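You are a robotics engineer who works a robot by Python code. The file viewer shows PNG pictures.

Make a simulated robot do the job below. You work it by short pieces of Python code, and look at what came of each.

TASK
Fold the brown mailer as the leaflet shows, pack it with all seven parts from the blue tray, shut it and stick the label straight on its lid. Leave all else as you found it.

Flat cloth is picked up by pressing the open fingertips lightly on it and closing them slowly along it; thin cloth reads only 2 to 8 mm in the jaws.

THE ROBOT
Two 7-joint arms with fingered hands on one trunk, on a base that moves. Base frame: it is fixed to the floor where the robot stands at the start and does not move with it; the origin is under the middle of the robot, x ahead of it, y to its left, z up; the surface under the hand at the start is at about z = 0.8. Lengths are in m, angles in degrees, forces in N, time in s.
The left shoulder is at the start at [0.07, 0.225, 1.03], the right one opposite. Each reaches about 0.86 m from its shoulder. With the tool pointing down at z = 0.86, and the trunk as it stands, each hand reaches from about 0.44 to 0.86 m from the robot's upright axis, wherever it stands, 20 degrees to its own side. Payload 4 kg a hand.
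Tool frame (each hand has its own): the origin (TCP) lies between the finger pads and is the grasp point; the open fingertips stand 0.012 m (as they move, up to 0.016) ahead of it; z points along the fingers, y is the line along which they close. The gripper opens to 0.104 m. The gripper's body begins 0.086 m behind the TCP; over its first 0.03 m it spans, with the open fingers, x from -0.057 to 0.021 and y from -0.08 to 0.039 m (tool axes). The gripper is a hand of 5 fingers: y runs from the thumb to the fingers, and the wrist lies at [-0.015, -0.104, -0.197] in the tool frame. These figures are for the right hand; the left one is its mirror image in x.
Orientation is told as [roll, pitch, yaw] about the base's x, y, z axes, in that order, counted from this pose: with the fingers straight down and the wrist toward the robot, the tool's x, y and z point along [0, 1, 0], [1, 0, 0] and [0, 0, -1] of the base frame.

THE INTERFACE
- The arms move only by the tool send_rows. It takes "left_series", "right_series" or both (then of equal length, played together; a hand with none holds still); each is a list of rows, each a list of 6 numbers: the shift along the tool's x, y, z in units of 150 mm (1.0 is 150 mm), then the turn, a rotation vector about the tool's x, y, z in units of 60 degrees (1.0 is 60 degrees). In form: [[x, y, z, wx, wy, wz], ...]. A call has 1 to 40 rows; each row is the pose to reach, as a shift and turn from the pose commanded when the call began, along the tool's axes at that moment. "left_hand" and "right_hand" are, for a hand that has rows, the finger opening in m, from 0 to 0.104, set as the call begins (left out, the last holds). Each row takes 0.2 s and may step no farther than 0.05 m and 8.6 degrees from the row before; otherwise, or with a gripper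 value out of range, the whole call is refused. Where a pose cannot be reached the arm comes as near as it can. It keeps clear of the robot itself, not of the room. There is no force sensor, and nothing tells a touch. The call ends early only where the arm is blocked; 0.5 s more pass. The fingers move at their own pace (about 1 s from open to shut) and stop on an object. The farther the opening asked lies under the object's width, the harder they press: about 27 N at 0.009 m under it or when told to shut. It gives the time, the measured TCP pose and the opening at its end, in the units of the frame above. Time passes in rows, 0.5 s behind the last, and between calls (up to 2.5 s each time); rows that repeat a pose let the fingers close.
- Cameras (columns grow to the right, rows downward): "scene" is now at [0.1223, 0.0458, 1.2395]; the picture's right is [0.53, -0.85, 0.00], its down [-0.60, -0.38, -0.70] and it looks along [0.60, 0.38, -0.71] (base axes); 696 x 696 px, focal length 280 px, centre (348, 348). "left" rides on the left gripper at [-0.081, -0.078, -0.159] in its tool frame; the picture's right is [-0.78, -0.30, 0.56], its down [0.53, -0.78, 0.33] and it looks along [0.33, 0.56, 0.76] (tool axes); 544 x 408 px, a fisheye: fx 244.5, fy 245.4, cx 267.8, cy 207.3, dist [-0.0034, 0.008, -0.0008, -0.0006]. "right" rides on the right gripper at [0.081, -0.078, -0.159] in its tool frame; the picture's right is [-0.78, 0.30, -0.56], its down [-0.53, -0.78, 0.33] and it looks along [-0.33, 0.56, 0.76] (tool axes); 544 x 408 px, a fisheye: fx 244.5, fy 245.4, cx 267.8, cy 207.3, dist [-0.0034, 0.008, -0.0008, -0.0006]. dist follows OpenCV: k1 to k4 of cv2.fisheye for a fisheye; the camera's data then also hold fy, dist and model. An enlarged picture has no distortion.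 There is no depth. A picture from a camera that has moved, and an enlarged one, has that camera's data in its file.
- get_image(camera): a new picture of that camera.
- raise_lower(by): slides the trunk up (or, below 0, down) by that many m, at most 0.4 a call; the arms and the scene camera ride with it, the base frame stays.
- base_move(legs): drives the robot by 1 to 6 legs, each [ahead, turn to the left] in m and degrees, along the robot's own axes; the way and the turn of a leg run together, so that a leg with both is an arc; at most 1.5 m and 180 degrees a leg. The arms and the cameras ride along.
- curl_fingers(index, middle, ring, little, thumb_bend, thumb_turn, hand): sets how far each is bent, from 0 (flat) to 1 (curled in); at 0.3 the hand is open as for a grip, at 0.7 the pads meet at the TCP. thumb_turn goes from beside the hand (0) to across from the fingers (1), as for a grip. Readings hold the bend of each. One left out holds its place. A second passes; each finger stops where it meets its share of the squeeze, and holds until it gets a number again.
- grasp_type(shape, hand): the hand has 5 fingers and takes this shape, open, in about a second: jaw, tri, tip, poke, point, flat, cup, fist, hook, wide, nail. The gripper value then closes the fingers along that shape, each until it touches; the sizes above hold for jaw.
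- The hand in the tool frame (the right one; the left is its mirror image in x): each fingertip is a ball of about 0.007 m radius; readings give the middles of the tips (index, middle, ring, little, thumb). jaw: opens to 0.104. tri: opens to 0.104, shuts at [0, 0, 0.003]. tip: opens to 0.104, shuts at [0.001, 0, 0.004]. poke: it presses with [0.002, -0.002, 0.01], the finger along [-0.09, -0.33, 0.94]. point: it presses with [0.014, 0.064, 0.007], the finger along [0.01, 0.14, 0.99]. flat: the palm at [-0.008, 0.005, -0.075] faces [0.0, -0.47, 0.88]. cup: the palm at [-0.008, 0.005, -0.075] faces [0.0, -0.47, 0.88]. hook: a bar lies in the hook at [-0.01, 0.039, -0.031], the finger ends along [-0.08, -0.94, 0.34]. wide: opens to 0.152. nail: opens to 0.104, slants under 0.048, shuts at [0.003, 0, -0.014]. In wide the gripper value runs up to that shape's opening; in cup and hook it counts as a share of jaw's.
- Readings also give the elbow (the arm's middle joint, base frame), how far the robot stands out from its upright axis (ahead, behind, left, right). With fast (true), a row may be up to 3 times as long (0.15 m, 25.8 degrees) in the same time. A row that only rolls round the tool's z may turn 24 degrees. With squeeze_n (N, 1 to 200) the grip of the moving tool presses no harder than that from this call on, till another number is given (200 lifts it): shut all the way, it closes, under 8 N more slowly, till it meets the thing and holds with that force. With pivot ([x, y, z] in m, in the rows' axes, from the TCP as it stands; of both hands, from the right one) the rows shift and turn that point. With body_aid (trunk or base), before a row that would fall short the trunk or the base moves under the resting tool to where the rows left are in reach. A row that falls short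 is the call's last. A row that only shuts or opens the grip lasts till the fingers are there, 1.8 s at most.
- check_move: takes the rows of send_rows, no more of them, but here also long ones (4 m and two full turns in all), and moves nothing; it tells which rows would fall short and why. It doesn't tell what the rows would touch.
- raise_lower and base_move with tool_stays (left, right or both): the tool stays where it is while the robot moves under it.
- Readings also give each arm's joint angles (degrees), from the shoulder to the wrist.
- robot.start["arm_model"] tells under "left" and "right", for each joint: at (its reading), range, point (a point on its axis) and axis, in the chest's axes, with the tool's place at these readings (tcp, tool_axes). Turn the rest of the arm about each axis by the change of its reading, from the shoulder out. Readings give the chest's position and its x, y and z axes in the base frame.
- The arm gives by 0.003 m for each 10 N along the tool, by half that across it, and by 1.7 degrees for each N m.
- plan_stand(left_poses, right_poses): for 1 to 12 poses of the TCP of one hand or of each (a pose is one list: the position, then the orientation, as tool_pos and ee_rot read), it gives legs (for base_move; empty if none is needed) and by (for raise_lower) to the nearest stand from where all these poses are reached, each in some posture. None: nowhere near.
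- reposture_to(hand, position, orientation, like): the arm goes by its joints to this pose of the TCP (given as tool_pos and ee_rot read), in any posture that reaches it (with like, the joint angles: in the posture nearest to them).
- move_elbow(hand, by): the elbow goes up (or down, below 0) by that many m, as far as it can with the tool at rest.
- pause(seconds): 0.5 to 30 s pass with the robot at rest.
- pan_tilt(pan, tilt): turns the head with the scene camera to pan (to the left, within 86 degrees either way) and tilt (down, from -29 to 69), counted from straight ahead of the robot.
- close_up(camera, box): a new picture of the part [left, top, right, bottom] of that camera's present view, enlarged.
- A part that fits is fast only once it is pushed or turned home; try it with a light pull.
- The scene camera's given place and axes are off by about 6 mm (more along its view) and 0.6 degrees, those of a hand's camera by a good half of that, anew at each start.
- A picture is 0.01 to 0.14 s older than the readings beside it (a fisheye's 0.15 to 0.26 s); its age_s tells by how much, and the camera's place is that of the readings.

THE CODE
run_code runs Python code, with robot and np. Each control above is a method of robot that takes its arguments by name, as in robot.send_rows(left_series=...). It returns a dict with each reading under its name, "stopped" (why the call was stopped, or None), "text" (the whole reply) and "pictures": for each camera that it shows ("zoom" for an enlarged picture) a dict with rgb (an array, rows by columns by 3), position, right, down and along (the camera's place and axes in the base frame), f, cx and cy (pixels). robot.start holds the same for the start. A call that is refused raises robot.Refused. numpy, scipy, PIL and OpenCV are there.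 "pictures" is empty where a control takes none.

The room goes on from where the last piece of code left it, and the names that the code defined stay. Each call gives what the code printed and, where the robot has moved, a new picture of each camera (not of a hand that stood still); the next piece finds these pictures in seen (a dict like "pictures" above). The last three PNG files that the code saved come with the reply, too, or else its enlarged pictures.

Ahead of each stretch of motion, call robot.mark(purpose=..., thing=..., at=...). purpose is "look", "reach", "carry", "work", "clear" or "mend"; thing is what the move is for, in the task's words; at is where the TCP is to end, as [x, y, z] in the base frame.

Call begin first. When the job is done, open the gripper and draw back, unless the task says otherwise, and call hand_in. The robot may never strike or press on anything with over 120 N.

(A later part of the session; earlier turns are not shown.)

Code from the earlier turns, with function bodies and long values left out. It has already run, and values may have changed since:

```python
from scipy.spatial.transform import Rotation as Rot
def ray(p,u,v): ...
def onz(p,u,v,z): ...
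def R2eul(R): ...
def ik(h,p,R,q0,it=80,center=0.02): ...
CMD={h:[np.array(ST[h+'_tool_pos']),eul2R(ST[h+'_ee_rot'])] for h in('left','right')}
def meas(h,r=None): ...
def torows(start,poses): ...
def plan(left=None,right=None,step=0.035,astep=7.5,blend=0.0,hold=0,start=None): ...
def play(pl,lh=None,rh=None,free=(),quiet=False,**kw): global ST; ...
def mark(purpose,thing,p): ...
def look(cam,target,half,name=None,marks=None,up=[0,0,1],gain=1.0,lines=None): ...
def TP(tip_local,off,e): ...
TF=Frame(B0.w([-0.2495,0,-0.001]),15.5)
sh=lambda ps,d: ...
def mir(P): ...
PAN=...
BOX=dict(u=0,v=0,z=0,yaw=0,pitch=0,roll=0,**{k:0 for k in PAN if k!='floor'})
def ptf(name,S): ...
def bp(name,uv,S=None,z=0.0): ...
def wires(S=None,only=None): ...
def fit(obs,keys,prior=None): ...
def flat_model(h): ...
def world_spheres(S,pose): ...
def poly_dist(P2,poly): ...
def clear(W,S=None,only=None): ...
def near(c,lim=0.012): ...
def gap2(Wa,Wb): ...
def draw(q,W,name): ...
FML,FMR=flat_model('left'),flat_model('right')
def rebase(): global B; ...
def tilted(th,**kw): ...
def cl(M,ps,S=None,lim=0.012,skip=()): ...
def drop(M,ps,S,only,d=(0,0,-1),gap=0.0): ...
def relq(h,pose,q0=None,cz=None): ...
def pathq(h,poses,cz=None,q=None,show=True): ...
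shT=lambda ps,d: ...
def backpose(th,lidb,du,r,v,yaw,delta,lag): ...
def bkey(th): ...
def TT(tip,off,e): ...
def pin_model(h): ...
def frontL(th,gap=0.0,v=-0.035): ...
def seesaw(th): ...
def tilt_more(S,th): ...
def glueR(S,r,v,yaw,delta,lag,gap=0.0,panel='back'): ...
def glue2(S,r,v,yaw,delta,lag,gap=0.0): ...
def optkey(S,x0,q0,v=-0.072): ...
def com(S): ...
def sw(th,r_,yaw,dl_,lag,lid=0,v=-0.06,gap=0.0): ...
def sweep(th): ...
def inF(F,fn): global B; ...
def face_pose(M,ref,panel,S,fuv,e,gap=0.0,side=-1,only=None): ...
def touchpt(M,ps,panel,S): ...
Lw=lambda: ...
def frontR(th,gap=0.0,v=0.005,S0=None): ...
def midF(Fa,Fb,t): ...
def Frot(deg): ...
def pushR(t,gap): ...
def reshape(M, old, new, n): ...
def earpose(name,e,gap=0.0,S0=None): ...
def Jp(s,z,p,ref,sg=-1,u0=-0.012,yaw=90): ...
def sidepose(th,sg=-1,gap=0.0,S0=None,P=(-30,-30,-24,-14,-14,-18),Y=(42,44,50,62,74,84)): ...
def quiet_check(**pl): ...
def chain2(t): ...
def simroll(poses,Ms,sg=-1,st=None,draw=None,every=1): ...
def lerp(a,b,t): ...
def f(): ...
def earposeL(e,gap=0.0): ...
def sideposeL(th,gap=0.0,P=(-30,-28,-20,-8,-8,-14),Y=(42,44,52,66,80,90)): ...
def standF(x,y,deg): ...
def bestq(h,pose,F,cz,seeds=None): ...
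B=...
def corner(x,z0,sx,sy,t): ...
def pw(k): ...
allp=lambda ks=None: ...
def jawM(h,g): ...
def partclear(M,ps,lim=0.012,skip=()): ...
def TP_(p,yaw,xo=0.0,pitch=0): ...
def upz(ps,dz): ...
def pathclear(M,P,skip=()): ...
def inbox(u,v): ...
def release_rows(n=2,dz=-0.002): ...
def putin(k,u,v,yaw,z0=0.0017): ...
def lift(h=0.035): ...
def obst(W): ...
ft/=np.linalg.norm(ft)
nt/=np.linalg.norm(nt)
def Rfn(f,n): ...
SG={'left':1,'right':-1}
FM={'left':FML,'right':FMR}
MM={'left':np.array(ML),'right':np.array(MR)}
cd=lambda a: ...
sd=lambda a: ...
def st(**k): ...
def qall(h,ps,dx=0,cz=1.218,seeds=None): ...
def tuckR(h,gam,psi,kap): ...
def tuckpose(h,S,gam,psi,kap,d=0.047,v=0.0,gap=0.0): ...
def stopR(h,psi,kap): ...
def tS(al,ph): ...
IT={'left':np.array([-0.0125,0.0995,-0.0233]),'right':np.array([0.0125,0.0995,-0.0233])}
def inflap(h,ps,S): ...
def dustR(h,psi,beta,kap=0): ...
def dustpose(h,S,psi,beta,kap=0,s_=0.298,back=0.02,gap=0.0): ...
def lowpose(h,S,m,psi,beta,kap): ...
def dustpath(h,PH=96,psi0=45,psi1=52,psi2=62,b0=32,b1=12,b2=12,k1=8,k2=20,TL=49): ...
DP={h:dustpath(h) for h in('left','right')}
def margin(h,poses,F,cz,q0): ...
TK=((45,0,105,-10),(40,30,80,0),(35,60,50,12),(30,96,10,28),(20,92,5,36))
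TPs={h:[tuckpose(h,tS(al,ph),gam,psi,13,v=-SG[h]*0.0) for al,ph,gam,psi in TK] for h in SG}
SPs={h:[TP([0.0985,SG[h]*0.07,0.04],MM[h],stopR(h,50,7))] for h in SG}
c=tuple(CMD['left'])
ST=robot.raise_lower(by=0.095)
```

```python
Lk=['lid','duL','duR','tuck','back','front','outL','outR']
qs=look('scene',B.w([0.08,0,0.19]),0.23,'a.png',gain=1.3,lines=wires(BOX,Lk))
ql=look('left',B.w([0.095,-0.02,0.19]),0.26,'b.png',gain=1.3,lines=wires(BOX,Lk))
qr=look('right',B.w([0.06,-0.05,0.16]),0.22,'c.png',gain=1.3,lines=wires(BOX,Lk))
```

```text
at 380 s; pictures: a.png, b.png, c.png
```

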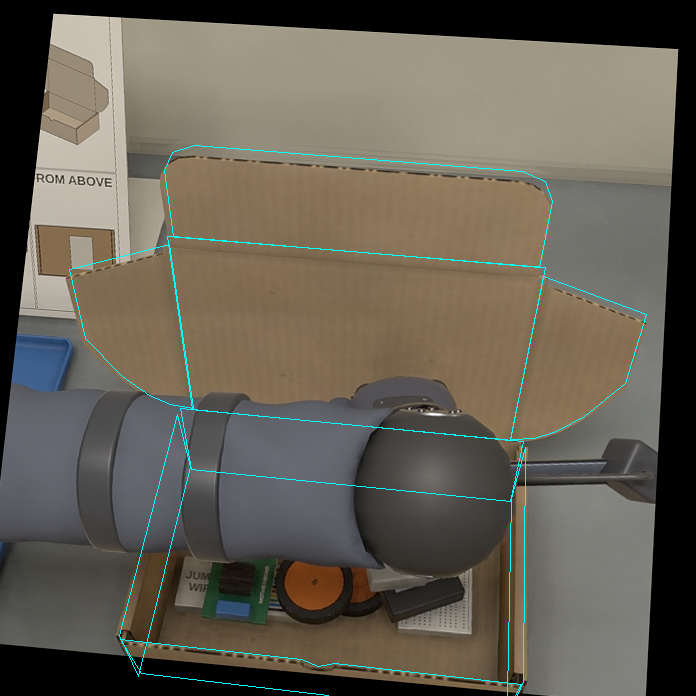

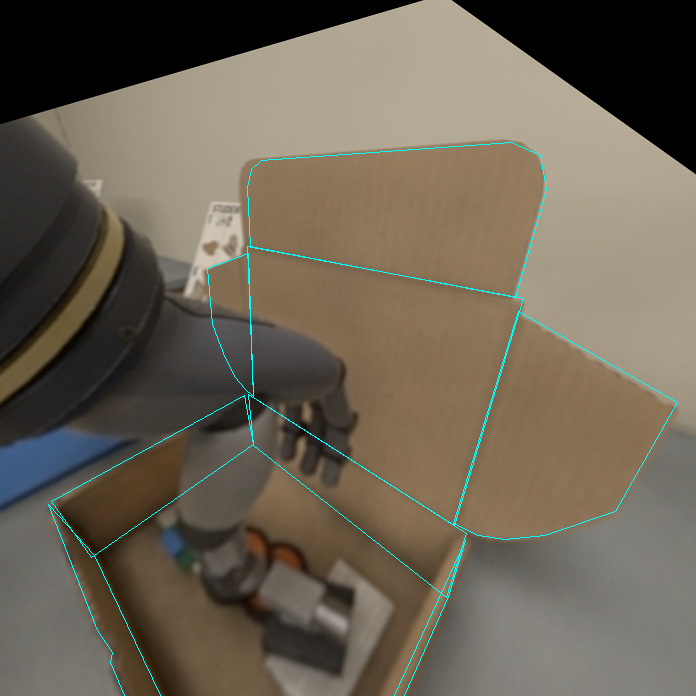

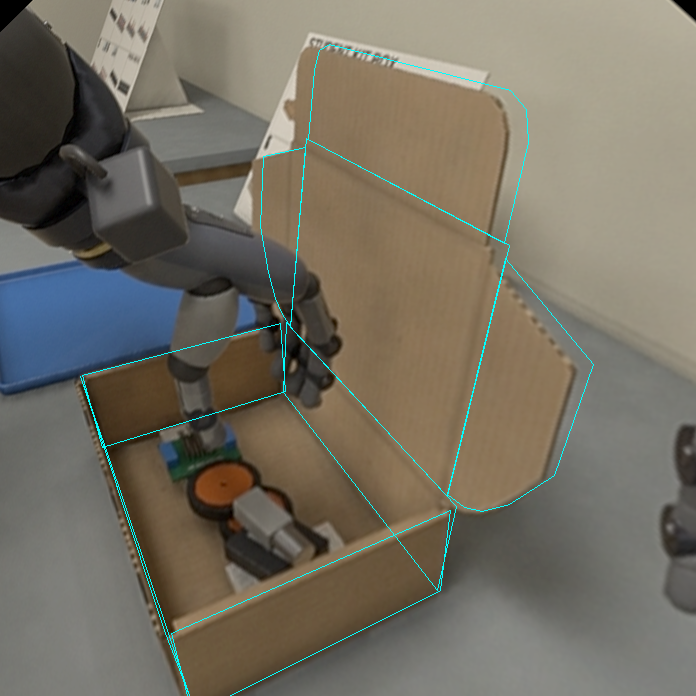

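```python
obs=[(qs,68,278,'duL',(0.303,0.191)),(qs,644,321,'duR',(0.303,-0.191)),(qs,190,156,'tuck',(0.405,0.097)),(qs,522,182,'tuck',(0.405,-0.097)),
(ql,678,404,'duR',(0.303,-0.191)),(ql,616,513,'duR',(0.238,-0.191)),(ql,206,269,'duL',(0.303,0.191)),
(qr,574,367,'duR',(0.303,-0.191)),(qr,546,476,'duR',(0.238,-0.191)),(qr,492,247,'lid',(0.334,-0.1215)),(qr,254,159,'duL',(0.303,0.191))]
fit(obs,['lid','duL','duR','tuck'])
qs=look('scene',B.w([0.08,0,0.19]),0.23,'a.png',gain=1.3,lines=wires(BOX,Lk))
qr=look('right',B.w([0.06,-0.09,0.13]),0.16,'c.png',gain=1.3,lines=wires(BOX,Lk))
ql=look('left',B.w([0.08,-0.12,0.10]),0.07,'b.png',gain=1.3,lines=wires(BOX,Lk+['inR','spR']))
```

```text
{'lid': 1.9, 'duL': 2.5, 'duR': -0.2, 'tuck': -4.4} res mm [1.6 2.8 0.5 0.3 2.8 1.3 4.2 3.  1.9 0.7 3.5]
at 380 s; pictures: a.png, c.png, b.png
```

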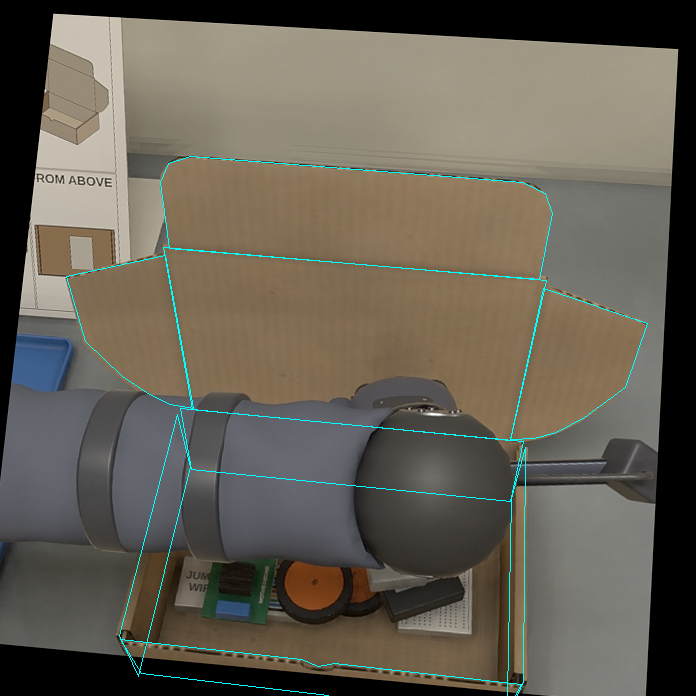

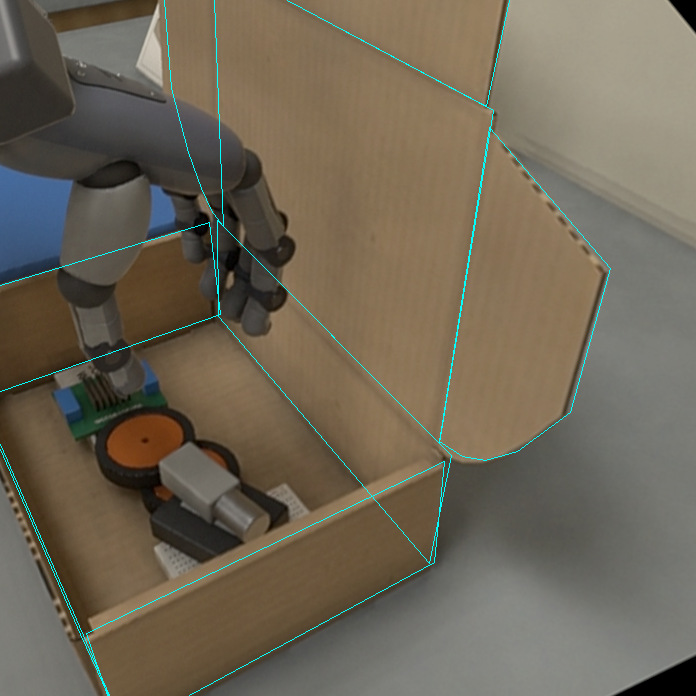

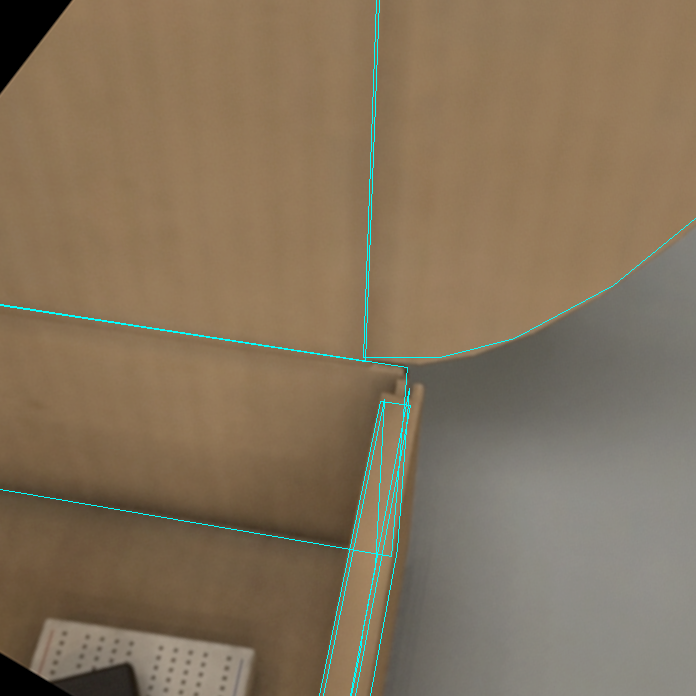

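```python
def dustpath(h,PH=96,psi0=45,psi1=52,psi2=62,b0=32,b1=12,b2=12,k1=8,k2=20,TL=49,n1=13,n2=9):
    P=[];SS=[]
    for ph in list(np.linspace(0,PH,n1)):
        S=st(duL=ph,duR=ph,lid=np.interp(ph,[0,40],[1.9,0]));P.append(dustpose(h,S,np.interp(ph,[0,PH],[psi0,psi1]),np.interp(ph,[0,48],[b0,b1]),np.interp(ph,[20,PH],[0,k1])));SS.append(S)
    m=inflap(h,P[-1],S)
    for a in np.linspace(0,1,n2)[1:]:
        S=st(duL=PH,duR=PH,lid=a*TL,back=BOX['back']+min(1,2*a)*2.5);P.append(lowpose(h,S,m,psi1+a*(psi2-psi1),b1+a*(b2-b1),k1+a*(k2-k1)));SS.append(S)
    return P,SS,m
DP={h:dustpath(h) for h in SG}
PRE={h:sh(DP[h][0][0],[-0.008,SG[h]*0.055,0.005]) for h in SG}
for h in SG: print(h,B.l(PRE[h][0]),R2eul(B.R.T@PRE[h][1]).round(),cl(jawM(h,0.05),PRE[h],None,0.04),cl(FM[h],PRE[h],None,0.04))
c=tuple(CMD['left'])
VL=(B.w([-0.012,0.09,0.2]),lerp(c,PRE['left'],0.45)[1])
pl1=plan(left=[VL,PRE['left']],right=[PRE['right']],step=0.042,blend=0.03)
print(len(pl1['left']),[pathclear(jawM(h,0.05),pl1[h]) for h in SG])
APP={h:[lerp(PRE[h],DP[h][0][0],a) for a in (0.3,0.6,0.85)] for h in SG}
full={h:pl1[h]+APP[h]+DP[h][0] for h in SG}
print(len(full['left']));print(robot.check_move(**{h+'_series':torows(CMD[h],p) for h,p in full.items()})['text'])
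for h in SG: pathq(h,full[h][::3])
```

```text
left [0.0224 0.2232 0.2465] [-65.  39.   5.] {} {}
right [ 0.0224 -0.2232  0.2465] [65. 39. -5.] {} {}
16 [{}, {}]
40
every row is in reach
left fingertips at the last pose, as now bent (base frame): [[0.368, 0.419, 0.974], [0.354, 0.416, 0.966], [0.339, 0.417, 0.956], [0.324, 0.425, 0.949], [0.332, 0.406, 1.027]]
right fingertips at the last pose, as now bent (base frame): [[0.41, 0.244, 0.978], [0.396, 0.24, 0.97], [0.382, 0.232, 0.962], [0.374, 0.217, 0.952], [0.377, 0.239, 1.023]]
[ 54  18 -86 113  19 -99  97] er 0.000 mg 15 elbow [-0.12  0.27  0.33]
[ 51  37 -77 124  30 -87  98] er 0.000 mg 19 elbow [-0.16  0.37  0.34]
[ 47  56 -67 128  46 -69  94] er 0.000 mg 15 elbow [-0.23  0.45  0.38]
[ 44  68 -61 122  68 -51  83] er 0.000 mg 21 elbow [-0.28  0.48  0.42]
[ 41  75 -58 112 100 -43  61] er 0.000 mg 32 elbow [-0.31  0.5   0.44]
[ 35  76 -52 102 122 -46  45] er 0.000 mg 41 elbow [-0.32  0.5   0.44]
[ 36  71 -53 105 112 -44  56] er 0.000 mg 38 elbow [-0.3   0.49  0.42]
[ 36  74 -56 114 100 -36  73] er 0.000 mg 29 elbow [-0.31  0.49  0.43]
[ 35  76 -59 125  76 -29 106] er 0.000 mg 19 elbow [-0.32  0.5   0.44]
[ 32  75 -57 130  63 -31 123] er 0.000 mg 13 elbow [-0.32  0.5   0.43]
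[ 30  71 -55 131  60 -34 127] er 0.000 mg 12 elbow [-0.31  0.49  0.41]
[ 25  73 -54 133  62 -30 126] er 0.000 mg 10 elbow [-0.32  0.49  0.42]
[ 19  76 -56 132  69 -22 119] er 0.000 mg 11 elbow [-0.34  0.5   0.43]
[ 18  76 -61 128  89 -17  98] er 0.000 mg 16 elbow [-0.34  0.5   0.43]
[  93   83 -113  117  103  -30  -26] er 0.000 mg 27 elbow [-0.29 -0.59  0.51]
[  87   80 -106  114  106  -33   -8] er 0.000 mg 29 elbow [-0.28 -0.59  0.5 ]
[  81   78 -100  112  109  -34   10] er 0.000 mg 31 elbow [-0.27 -0.59  0.5 ]
[ 75  77 -96 111 112 -34  28] er 0.000 mg 32 elbow [-0.26 -0.58  0.49]
[ 70  76 -93 112 114 -32  46] er 0.000 mg 32 elbow [-0.26 -0.58  0.48]
[ 66  76 -90 113 114 -29  61] er 0.000 mg 30 elbow [-0.26 -0.58  0.47]
[ 66  69 -90 114 100 -27  77] er 0.000 mg 29 elbow [-0.23 -0.57  0.46]
[ 65  69 -91 122  73 -25 109] er 0.000 mg 21 elbow [-0.23 -0.57  0.46]
[ 52  67 -79 131  44 -34 143] er 0.000 mg 13 elbow [-0.24 -0.56  0.43]
[ 41  63 -69 135  37 -42 150] er 0.000 mg 9 elbow [-0.24 -0.55  0.39]
[ 34  57 -61 135  38 -47 148] er 0.000 mg 9 elbow [-0.24 -0.53  0.36]
[ 24  56 -54 137  39 -46 145] er 0.000 mg 7 elbow [-0.26 -0.53  0.34]
[ 12  58 -49 137  41 -40 141] er 0.000 mg 7 elbow [-0.3  -0.54  0.33]
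[  6  59 -48 132  48 -32 132] er 0.000 mg 11 elbow [-0.32 -0.54  0.33]
at 380 s; pictures: scene
```

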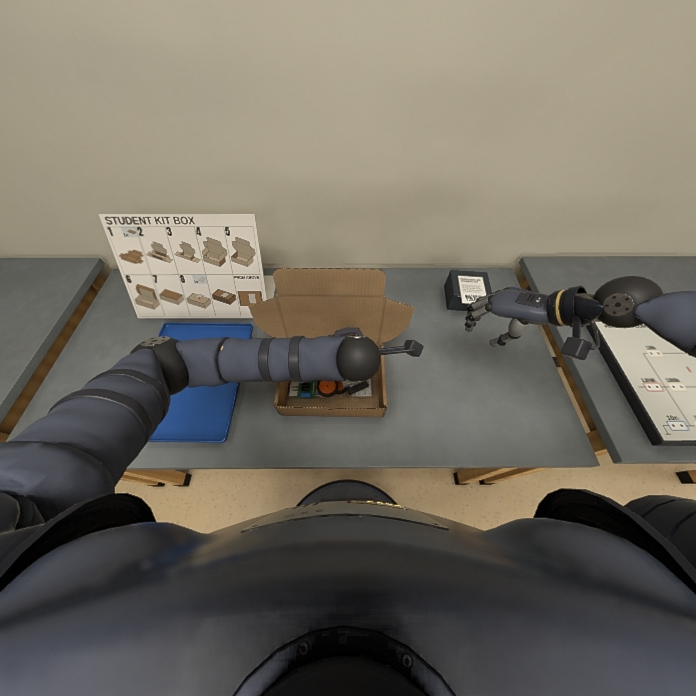

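```python
mark('reach','dust flaps of the mailer',DP['left'][0][0][0])
play(pl1)
try:
    ST=robot.grasp_type(shape='flat',hand='both')
except robot.Refused as e:
    print(e)
    ST=robot.grasp_type(shape='flat',hand='left');ST=robot.grasp_type(shape='flat',hand='right')
print(ST['left_fingertips'],ST['right_fingertips'])
qs=look('scene',B.w([0.08,0,0.19]),0.27,'a.png',gain=1.3,lines=wires(BOX,Lk))
ql=look('left',B.w([0.1,0.19,0.19]),0.1,'b.png',gain=1.3,lines=wires(BOX,Lk))
qr=look('right',B.w([0.1,-0.19,0.19]),0.1,'c.png',gain=1.3,lines=wires(BOX,Lk))
```

```text
left at [0.021  0.2222 0.2482] err mm [-1.4 -0.9  1.7] deg 0.6 gap 0.0507 q [ 34  76 -51 102 122 -47  46] chest 1.311
right at [ 0.0221 -0.2231  0.2477] err mm [-0.3  0.1  1.2] deg 0.2 gap 0.0385 q [  97   73 -126  114  129  -22   51] chest 1.311
no such shape or hand
[[-0.0115, 0.0973, -0.0255], [0.011, 0.1052, -0.0203], [0.0331, 0.0976, -0.0238], [0.055, 0.0767, -0.0371], [-0.0421, 0.0555, -0.0466]] [[0.0125, 0.0933, -0.0207], [-0.0104, 0.1046, -0.0174], [-0.0314, 0.0896, -0.0168], [-0.0533, 0.0719, -0.0326], [0.0456, 0.0543, -0.0473]]
at 386 s; pictures: scene, right, left, a.png, b.png, c.png
```

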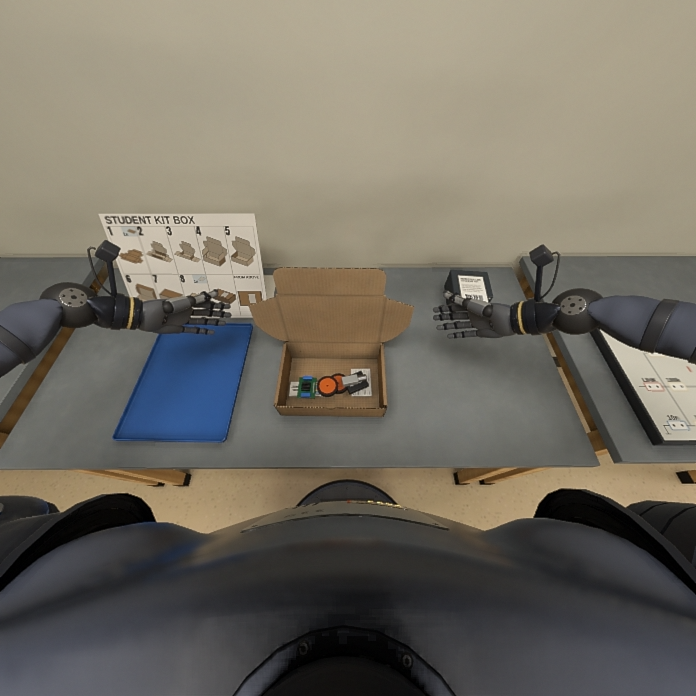

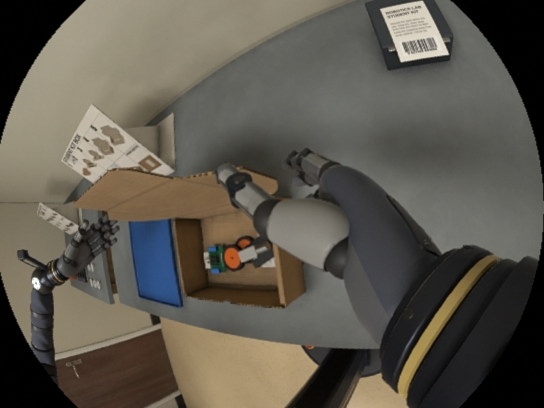

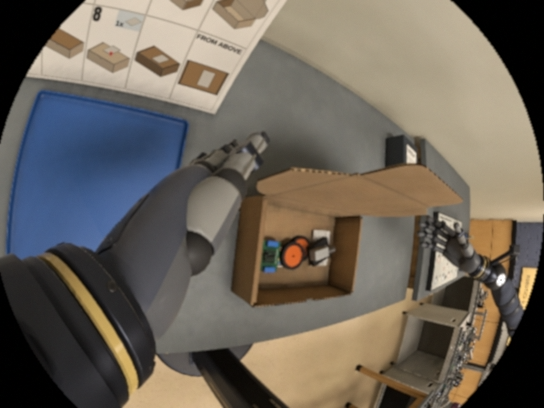

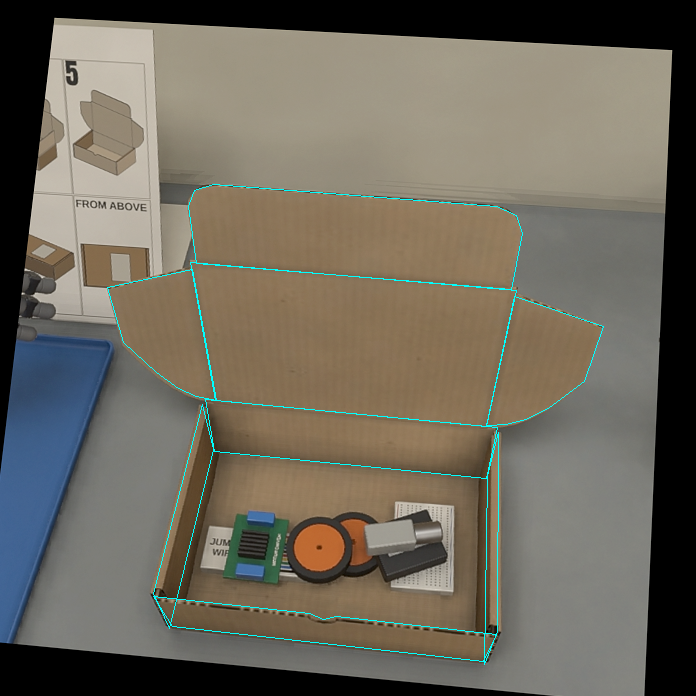

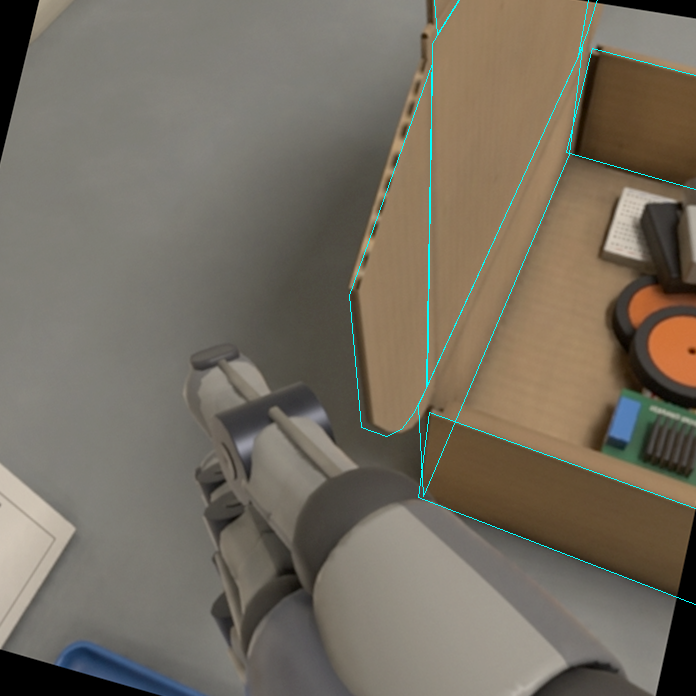

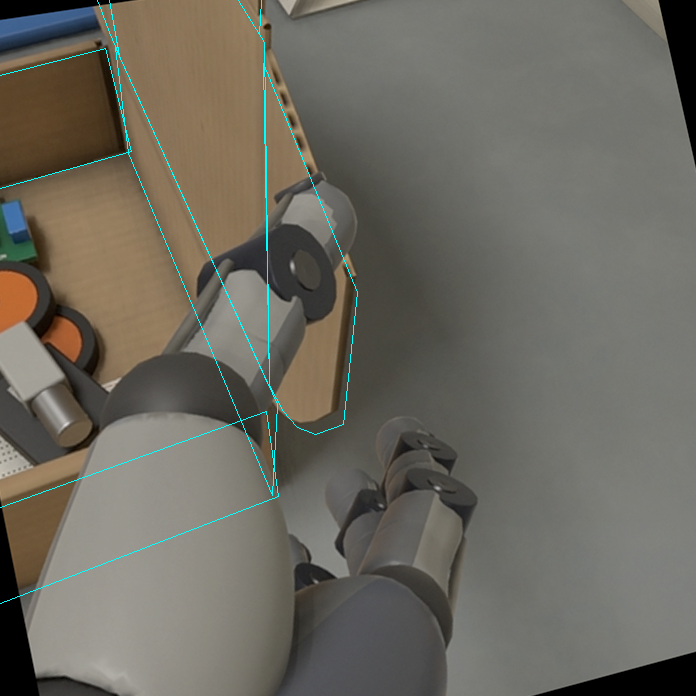

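```python
LS=look('scene',TF.w([0.51,-0.36,0.07]),0.10,'a.png',gain=1.1)
LR=look('right',TF.w([0.51,-0.36,0.07]),0.10,'b.png',gain=1.1)
LL=look('left',TF.w([0.51,-0.36,0.07]),0.10,'c.png',gain=1.3)
```

```text
at 386 s; pictures: a.png, b.png, c.png
```

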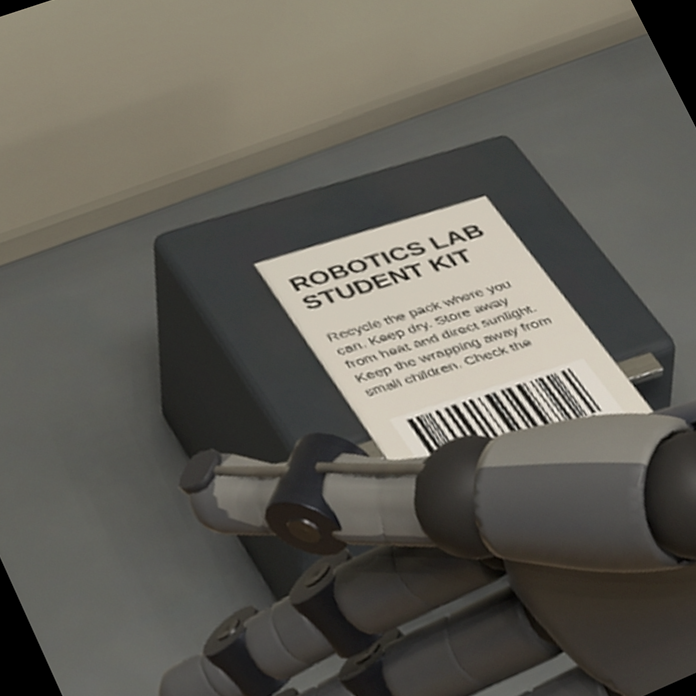

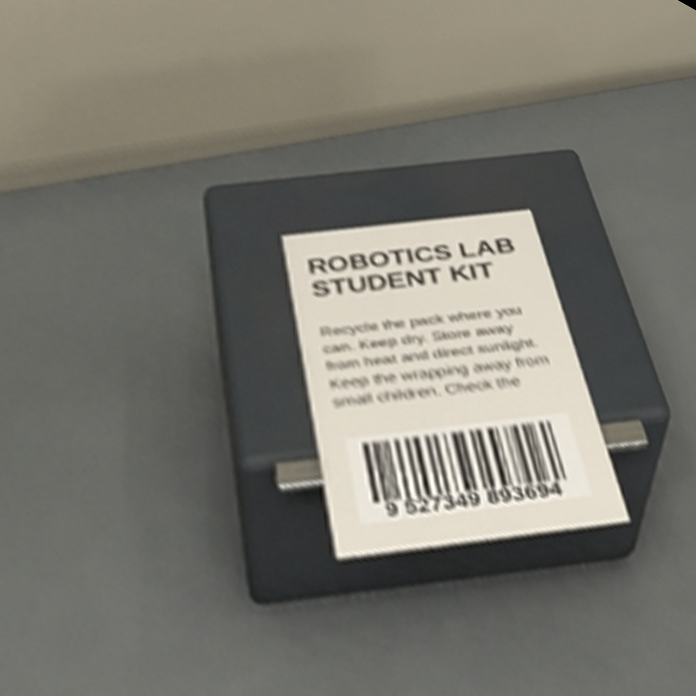

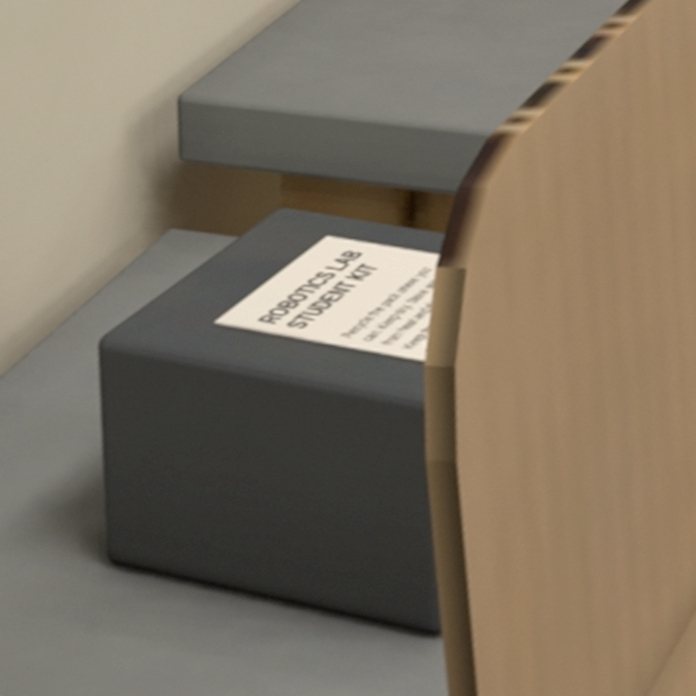

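```python
def tri2(obs):
    A=np.zeros((3,3));b=np.zeros(3);rs=[ray(*o) for o in obs]
    for o,d in rs: M=np.eye(3)-np.outer(d,d);A+=M;b+=M@o
    x=np.linalg.solve(A,b);return x,[round(1e3*np.linalg.norm(np.cross(x-o,d)),1) for o,d in rs]
a,ra=tri2([(LS,255,263),(LR,282,236),(LL,214,322)]);b,rb=tri2([(LS,486,196),(LR,530,209),(LL,329,236)])
print(TF.l(a),ra,TF.l(b),rb)
zl=(a[2]+b[2])/2
LC=np.array([TF.l(onz(LR,u,v,zl)) for u,v in((282,236),(530,209),(630,520),(336,559))]);print(LC)
print([TF.l(onz(LR,u,v,zl)) for u,v in((206,186),(577,149),(669,410),(241,462))])
print('bar',[TF.l(onz(LR,u,v,zl-0.002)) for u,v in((276,462),(278,484),(643,421),(648,440))])
print('foot',[TF.l(onz(LR,u,v,TF.w([0,0,0])[2])) for u,v in((254,604),(633,556))])
```

```text
[ 0.5483 -0.3502  0.078 ] [np.float64(0.6), np.float64(1.7), np.float64(1.6)] [ 0.5403 -0.4251  0.0783] [np.float64(0.4), np.float64(2.0), np.float64(1.9)]
[[ 0.5506 -0.35    0.0781]
 [ 0.5431 -0.4254  0.0781]
 [ 0.4298 -0.4142  0.0781]
 [ 0.437  -0.3383  0.0781]]
[array([ 0.5772, -0.332 ,  0.0781]), array([ 0.5649, -0.4483,  0.0781]), array([ 0.4606, -0.4373,  0.0781]), array([ 0.4723, -0.3213,  0.0781])]
bar [array([ 0.4714, -0.3305,  0.0761]), array([ 0.4644, -0.3294,  0.0761]), array([ 0.4602, -0.4299,  0.0761]), array([ 0.4539, -0.4289,  0.0761])]
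foot [array([ 0.4754, -0.3217,  0.    ]), array([ 0.4631, -0.4397,  0.    ])]
at 386 s; pictures: none, as the robot has not moved
```

```python
LABEL=LC.copy()
seq={h:APP[h]+DP[h][0][:7] for h in SG}
mark('work','dust flaps of the mailer',DP['left'][0][12][0])
play(seq)
S=DP['left'][1][6]
print(ST['left_fingertips'],ST['right_fingertips'])
qs=look('scene',B.w([0.06,0,0.17]),0.22,'a.png',gain=1.3,lines=wires(S,Lk))
ql=look('left',B.w([0.06,0.15,0.17]),0.12,'b.png',gain=1.3,lines=wires(S,Lk))
qr=look('right',B.w([0.06,-0.15,0.17]),0.12,'c.png',gain=1.3,lines=wires(S,Lk))
```

```text
left at [-0.0033  0.1241  0.2529] err mm [0.1 0.7 1.4] deg 0.6 gap 0.0959 q [ 35  76 -59 129  64 -30 120] chest 1.314
right at [-0.0032 -0.124   0.252 ] err mm [ 0.2 -0.6  0.5] deg 0.7 gap 0.0 q [ 25  60 -48 134  43 -48 136] chest 1.314
[[-0.0116, 0.0972, -0.0251], [0.0096, 0.1083, -0.0211], [0.0331, 0.0974, -0.0226], [0.0541, 0.0765, -0.0359], [-0.0409, 0.0574, -0.0466]] [[0.0125, 0.0968, -0.0248], [-0.011, 0.1076, -0.0209], [-0.0322, 0.097, -0.0244], [-0.0552, 0.0749, -0.036], [0.0412, 0.0568, -0.0469]]
at 390 s; pictures: scene, right, left, a.png, b.png, c.png
```

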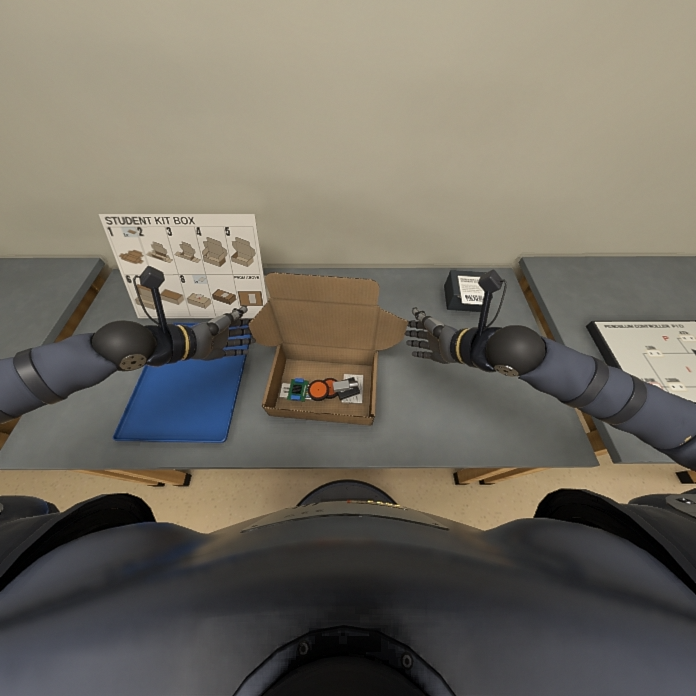

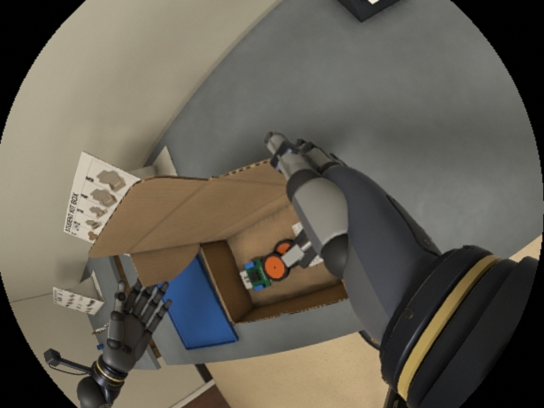

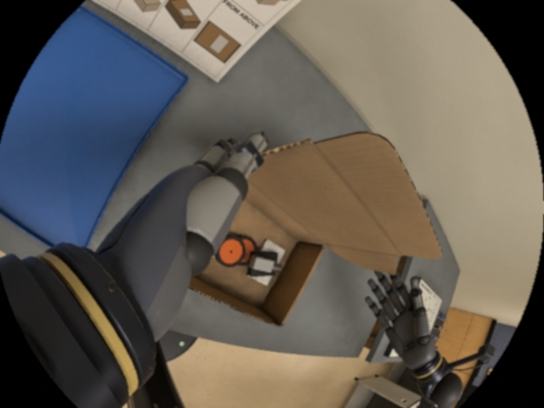

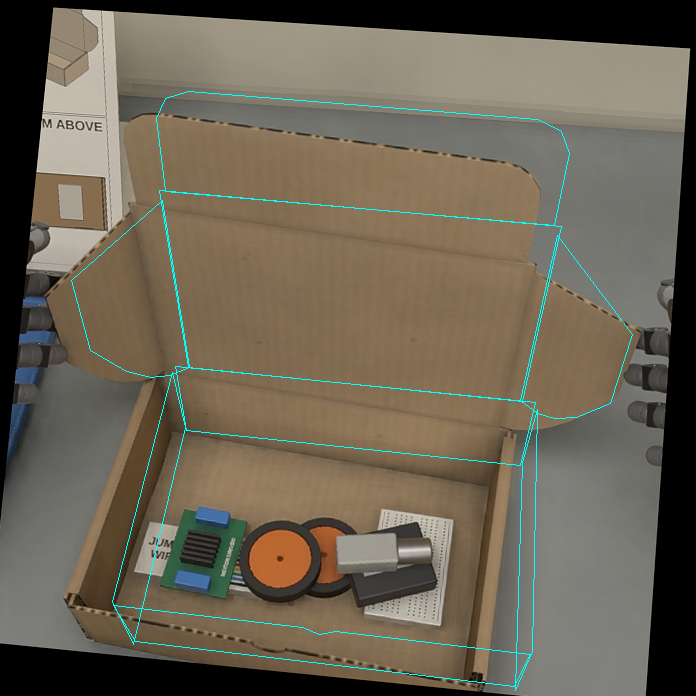

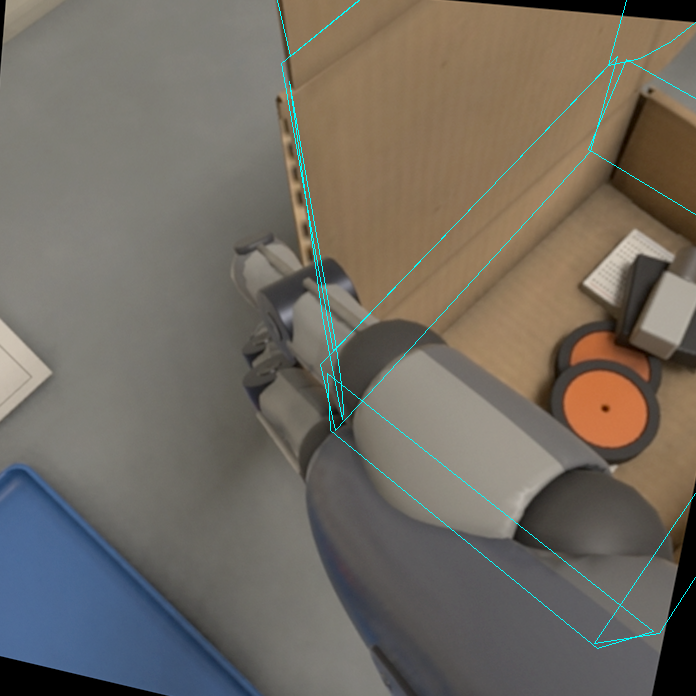

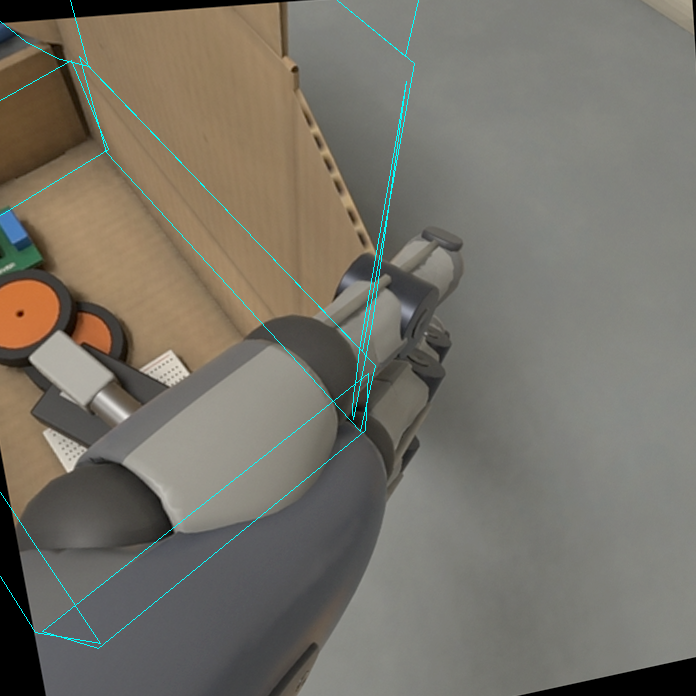

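```python
def tipsW(h): p,R=meas(h);return p+np.array(ST[h+'_fingertips'])@R.T
TW=np.vstack([tipsW('left'),tipsW('right')]);print(B.l(TW))
qs=look('scene',B.w([0.04,0.01,0.13]),0.24,'a.png',gain=1.3,marks=TW)
ql=look('left',B.w([0.04,-0.12,0.15]),0.17,'b.png',gain=1.3,marks=TW)
qr=look('right',B.w([0.04,0.14,0.15]),0.17,'c.png',gain=1.3,marks=TW)
```

```text
[[ 0.067   0.1767  0.203 ]
 [ 0.0594  0.179   0.18  ]
 [ 0.0347  0.18    0.1721]
 [ 0.0037  0.1886  0.1763]
 [ 0.0592  0.1809  0.2561]
 [ 0.0671 -0.1762  0.2023]
 [ 0.0574 -0.1787  0.1781]
 [ 0.0343 -0.1813  0.1723]
 [ 0.0012 -0.1881  0.1756]
 [ 0.0589 -0.181   0.2554]]
at 390 s; pictures: a.png, b.png, c.png
```

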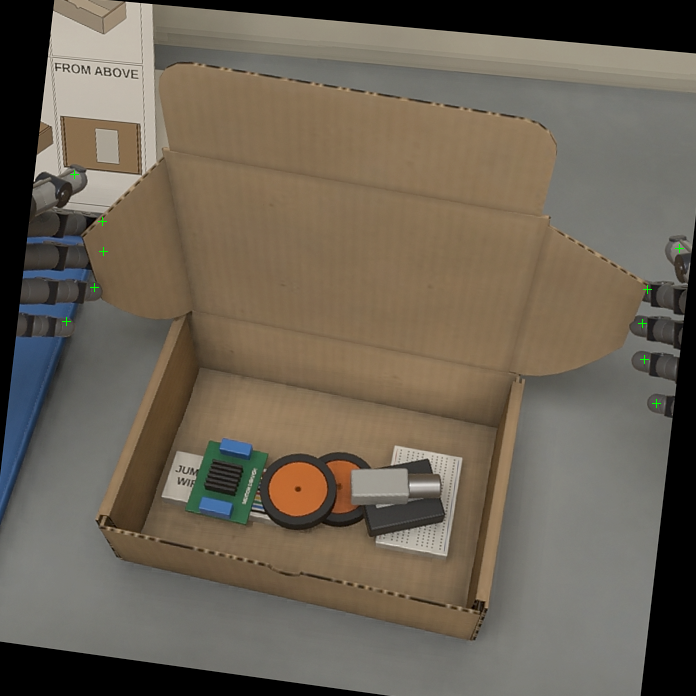

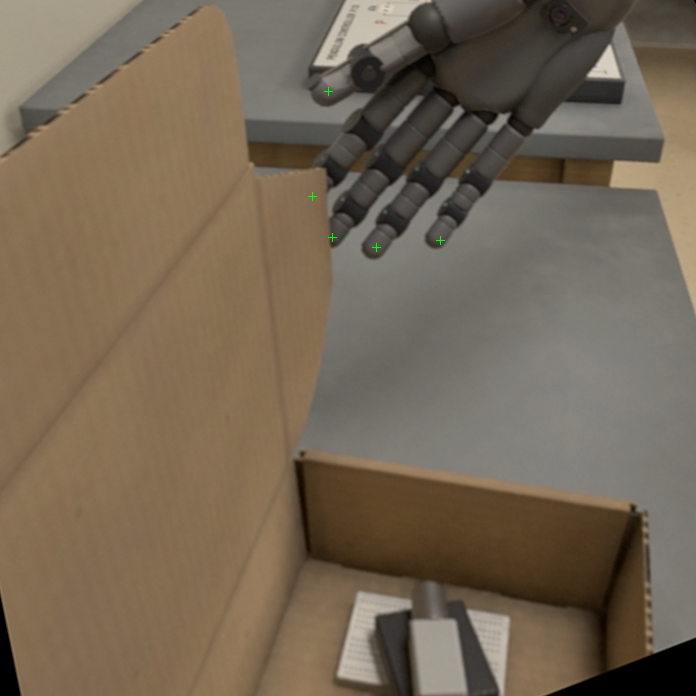

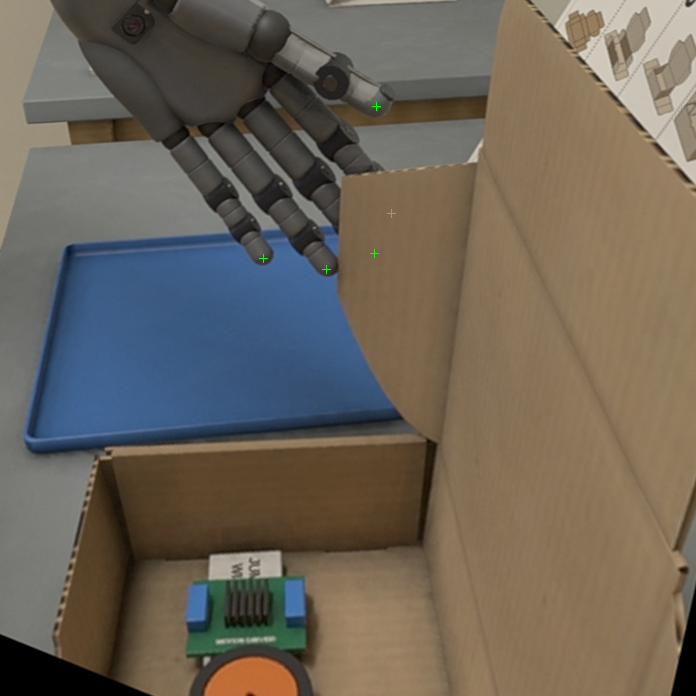

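```python
obs=[(qs,83,238,'duL',(0.303,0.191)),(qs,645,286,'duR',(0.303,-0.191)),(qs,190,63,'tuck',(0.405,0.097)),(qs,526,119,'tuck',(0.405,-0.097)),(qs,163,149,'lid',(0.334,0.1215)),(qs,549,217,'lid',(0.334,-0.1215)),
(qs,98,520,'front',(-0.1645,0.131)),(qs,486,614,'front',(-0.1645,-0.131)),(qs,119,558,'front',(-0.0865,0.131)),(qs,476,640,'front',(-0.0865,-0.131)),
(ql,326,168,'duR',(0.303,-0.191)),(ql,332,281,'duR',(0.238,-0.191)),(ql,252,162,'lid',(0.334,-0.1215)),(ql,646,513,'front',(-0.1645,-0.131)),
(qr,344,175,'duL',(0.303,0.191)),(qr,339,290,'duL',(0.238,0.191)),(qr,97,458,'front',(-0.1645,0.131))]
BOX.update(duL=45,duR=20)
fit(obs,['u','v','yaw','lid','duL','duR','tuck','back'])
for h in SG: print(h,cl(FM[h],meas(h),BOX,0.02),inflap(h,meas(h),BOX).round(4),touchpt(FM[h],meas(h),'duL' if h=='left' else 'duR',BOX))
look('scene',B.w([0.04,0.01,0.13]),0.24,'a.png',gain=1.3,lines=wires(BOX,Lk))
```

```text
{'u': -0.0117, 'v': 0.0222, 'yaw': -4.4, 'lid': -0.9, 'duL': 51.1, 'duR': 9.2, 'tuck': -0.3, 'back': 87.4} res mm [4.4 3.  0.3 1.2 1.5 0.3 3.  2.7 3.6 3.7 2.8 2.9 4.  1.6 3.  3.7 1.7]
left {'duL': -10} [ 0.2873  0.1669 -0.0135] (24, [0.277, 0.186])
right {'duR': -6} [ 0.2875 -0.1903 -0.0105] (19, [0.263, -0.193])
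at 390 s; pictures: a.png
```

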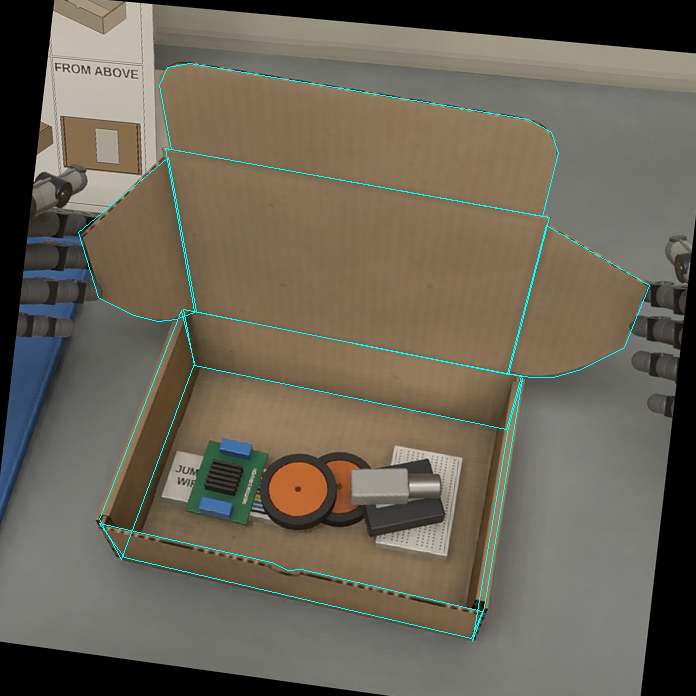

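```python
rebase();BY=B.deg-TF.deg;print(TF.l(B.w([0,0,0])),BY)
def dpose(h,ph,PH=96,gap=-0.004,lid=-2.0):
    S=st(duL=ph,duR=ph,lid=lid)
    return dustpose(h,S,np.interp(ph,[0,PH],[45,52]),np.interp(ph,[0,48],[32,12]),np.interp(ph,[20,PH],[0,8]),gap=0.0),S
for h in SG:
    print(h,'now',B.l(CMD[h][0]+CMD[h][1]@IT[h]),R2eul(B.R.T@CMD[h][1]).round())
    for ph in (9,20,35,51,65,80,96):
        p,S=dpose(h,ph);print(ph,B.l(p[0]+p[1]@IT[h]),R2eul(B.R.T@p[1]).round(),B.l(bp('duL' if h=='left' else 'duR',(0.298,SG[h]*0.191),S)[0]))
```

```text
[0.1952 0.0651 0.001 ] -5.975340208794318
left now [0.0693 0.1577 0.1995] [-66.  43.  29.]
9 [0.1065 0.192  0.1968] [-64.  39.   9.] [0.0889 0.19   0.2111]
20 [0.093  0.1901 0.1976] [-64.  40.  14.] [0.0758 0.1864 0.2122]
35 [0.0759 0.183  0.1986] [-65.  41.  19.] [0.0595 0.1777 0.2135]
51 [0.0608 0.1711 0.1992] [-66.  43.  24.] [0.0452 0.1641 0.2147]
65 [0.0515 0.1566 0.1995] [-67.  44.  23.] [0.0362 0.1493 0.2154]
80 [0.046  0.1401 0.1993] [-68.  46.  22.] [0.0309 0.1315 0.2158]
96 [0.0456 0.123  0.1985] [-69.  48.  21.] [0.0304 0.1118 0.2158]
right now [ 0.0962 -0.1893  0.1995] [ 66.  43. -20.]
9 [ 0.1065 -0.192   0.1968] [64. 39. -9.] [ 0.0889 -0.19    0.2111]
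20 [ 0.093  -0.1901  0.1976] [ 64.  40. -14.] [ 0.0758 -0.1864  0.2122]
35 [ 0.0759 -0.183   0.1986] [ 65.  41. -19.] [ 0.0595 -0.1777  0.2135]
51 [ 0.0608 -0.1711  0.1992] [ 66.  43. -24.] [ 0.0452 -0.1641  0.2147]
65 [ 0.0515 -0.1566  0.1995] [ 67.  44. -23.] [ 0.0362 -0.1493  0.2154]
80 [ 0.046  -0.1401  0.1993] [ 68.  46. -22.] [ 0.0309 -0.1315  0.2158]
96 [ 0.0456 -0.123   0.1985] [ 69.  48. -21.] [ 0.0304 -0.1118  0.2158]
at 390 s; pictures: none, as the robot has not moved
```

```python
for k,s in(('duL',1),('duR',-1)):
    a,b_,c_,P=PAN[k];PAN[k]=(a,b_,c_,[(x,s*min(abs(y),0.1885)) for x,y in P])
def dustpose(h,S,psi,beta,kap=0,s_=0.298,back=0.024,gap=-0.002):
    s=SG[h];k='duL' if s>0 else 'duR';R=dustR(h,psi,beta,kap)
    e=B.l(bp(k,(s_,s*0.1885),S,-0.0008)[0]);n=B.R.T@R@nt
    return sh(drop(FM[h],TP(e-n*0.04,IT[h]-ft*back,R),S,[k],d=n),-n*gap)
BE={'left':8,'right':16}
def dp(h,ph,gap=-0.002,lid=-1.5):
    S=st(duL=ph,duR=ph,lid=lid);return dustpose(h,S,np.interp(ph,[50,96],[48.5,52]),BE[h],np.interp(ph,[50,96],[3,8]),gap=gap)
cL=tuple(CMD['left']);cR=tuple(CMD['right'])
seq={'left':[sh(cL,[0.006,0.013,0]),dp('left',32,0.003),dp('left',35),dp('left',44),dp('left',51),dp('left',52),dp('left',53),dp('left',54),dp('left',55)],
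     'right':[sh(cR,[0.002,-0.005,0]),dp('right',3,0.003),dp('right',5),dp('right',9),dp('right',16),dp('right',26),dp('right',36),dp('right',46),dp('right',55)]}
for h in SG: print([B.l(p[0]+p[1]@IT[h]).round(3).tolist() for p in [CMD[h]]+seq[h]])
print(quiet_check(**seq))
```

```text
[[0.069, 0.158, 0.199], [0.075, 0.171, 0.199], [0.081, 0.189, 0.194], [0.077, 0.182, 0.195], [0.069, 0.175, 0.195], [0.064, 0.169, 0.196], [0.063, 0.168, 0.196], [0.062, 0.167, 0.196], [0.061, 0.167, 0.196], [0.061, 0.166, 0.196]]
[[0.096, -0.189, 0.199], [0.098, -0.194, 0.199], [0.115, -0.197, 0.192], [0.111, -0.192, 0.193], [0.107, -0.191, 0.193], [0.099, -0.189, 0.193], [0.087, -0.185, 0.194], [0.077, -0.179, 0.195], [0.068, -0.171, 0.196], [0.061, -0.163, 0.196]]
every row is in reach
at 390 s; pictures: scene
```

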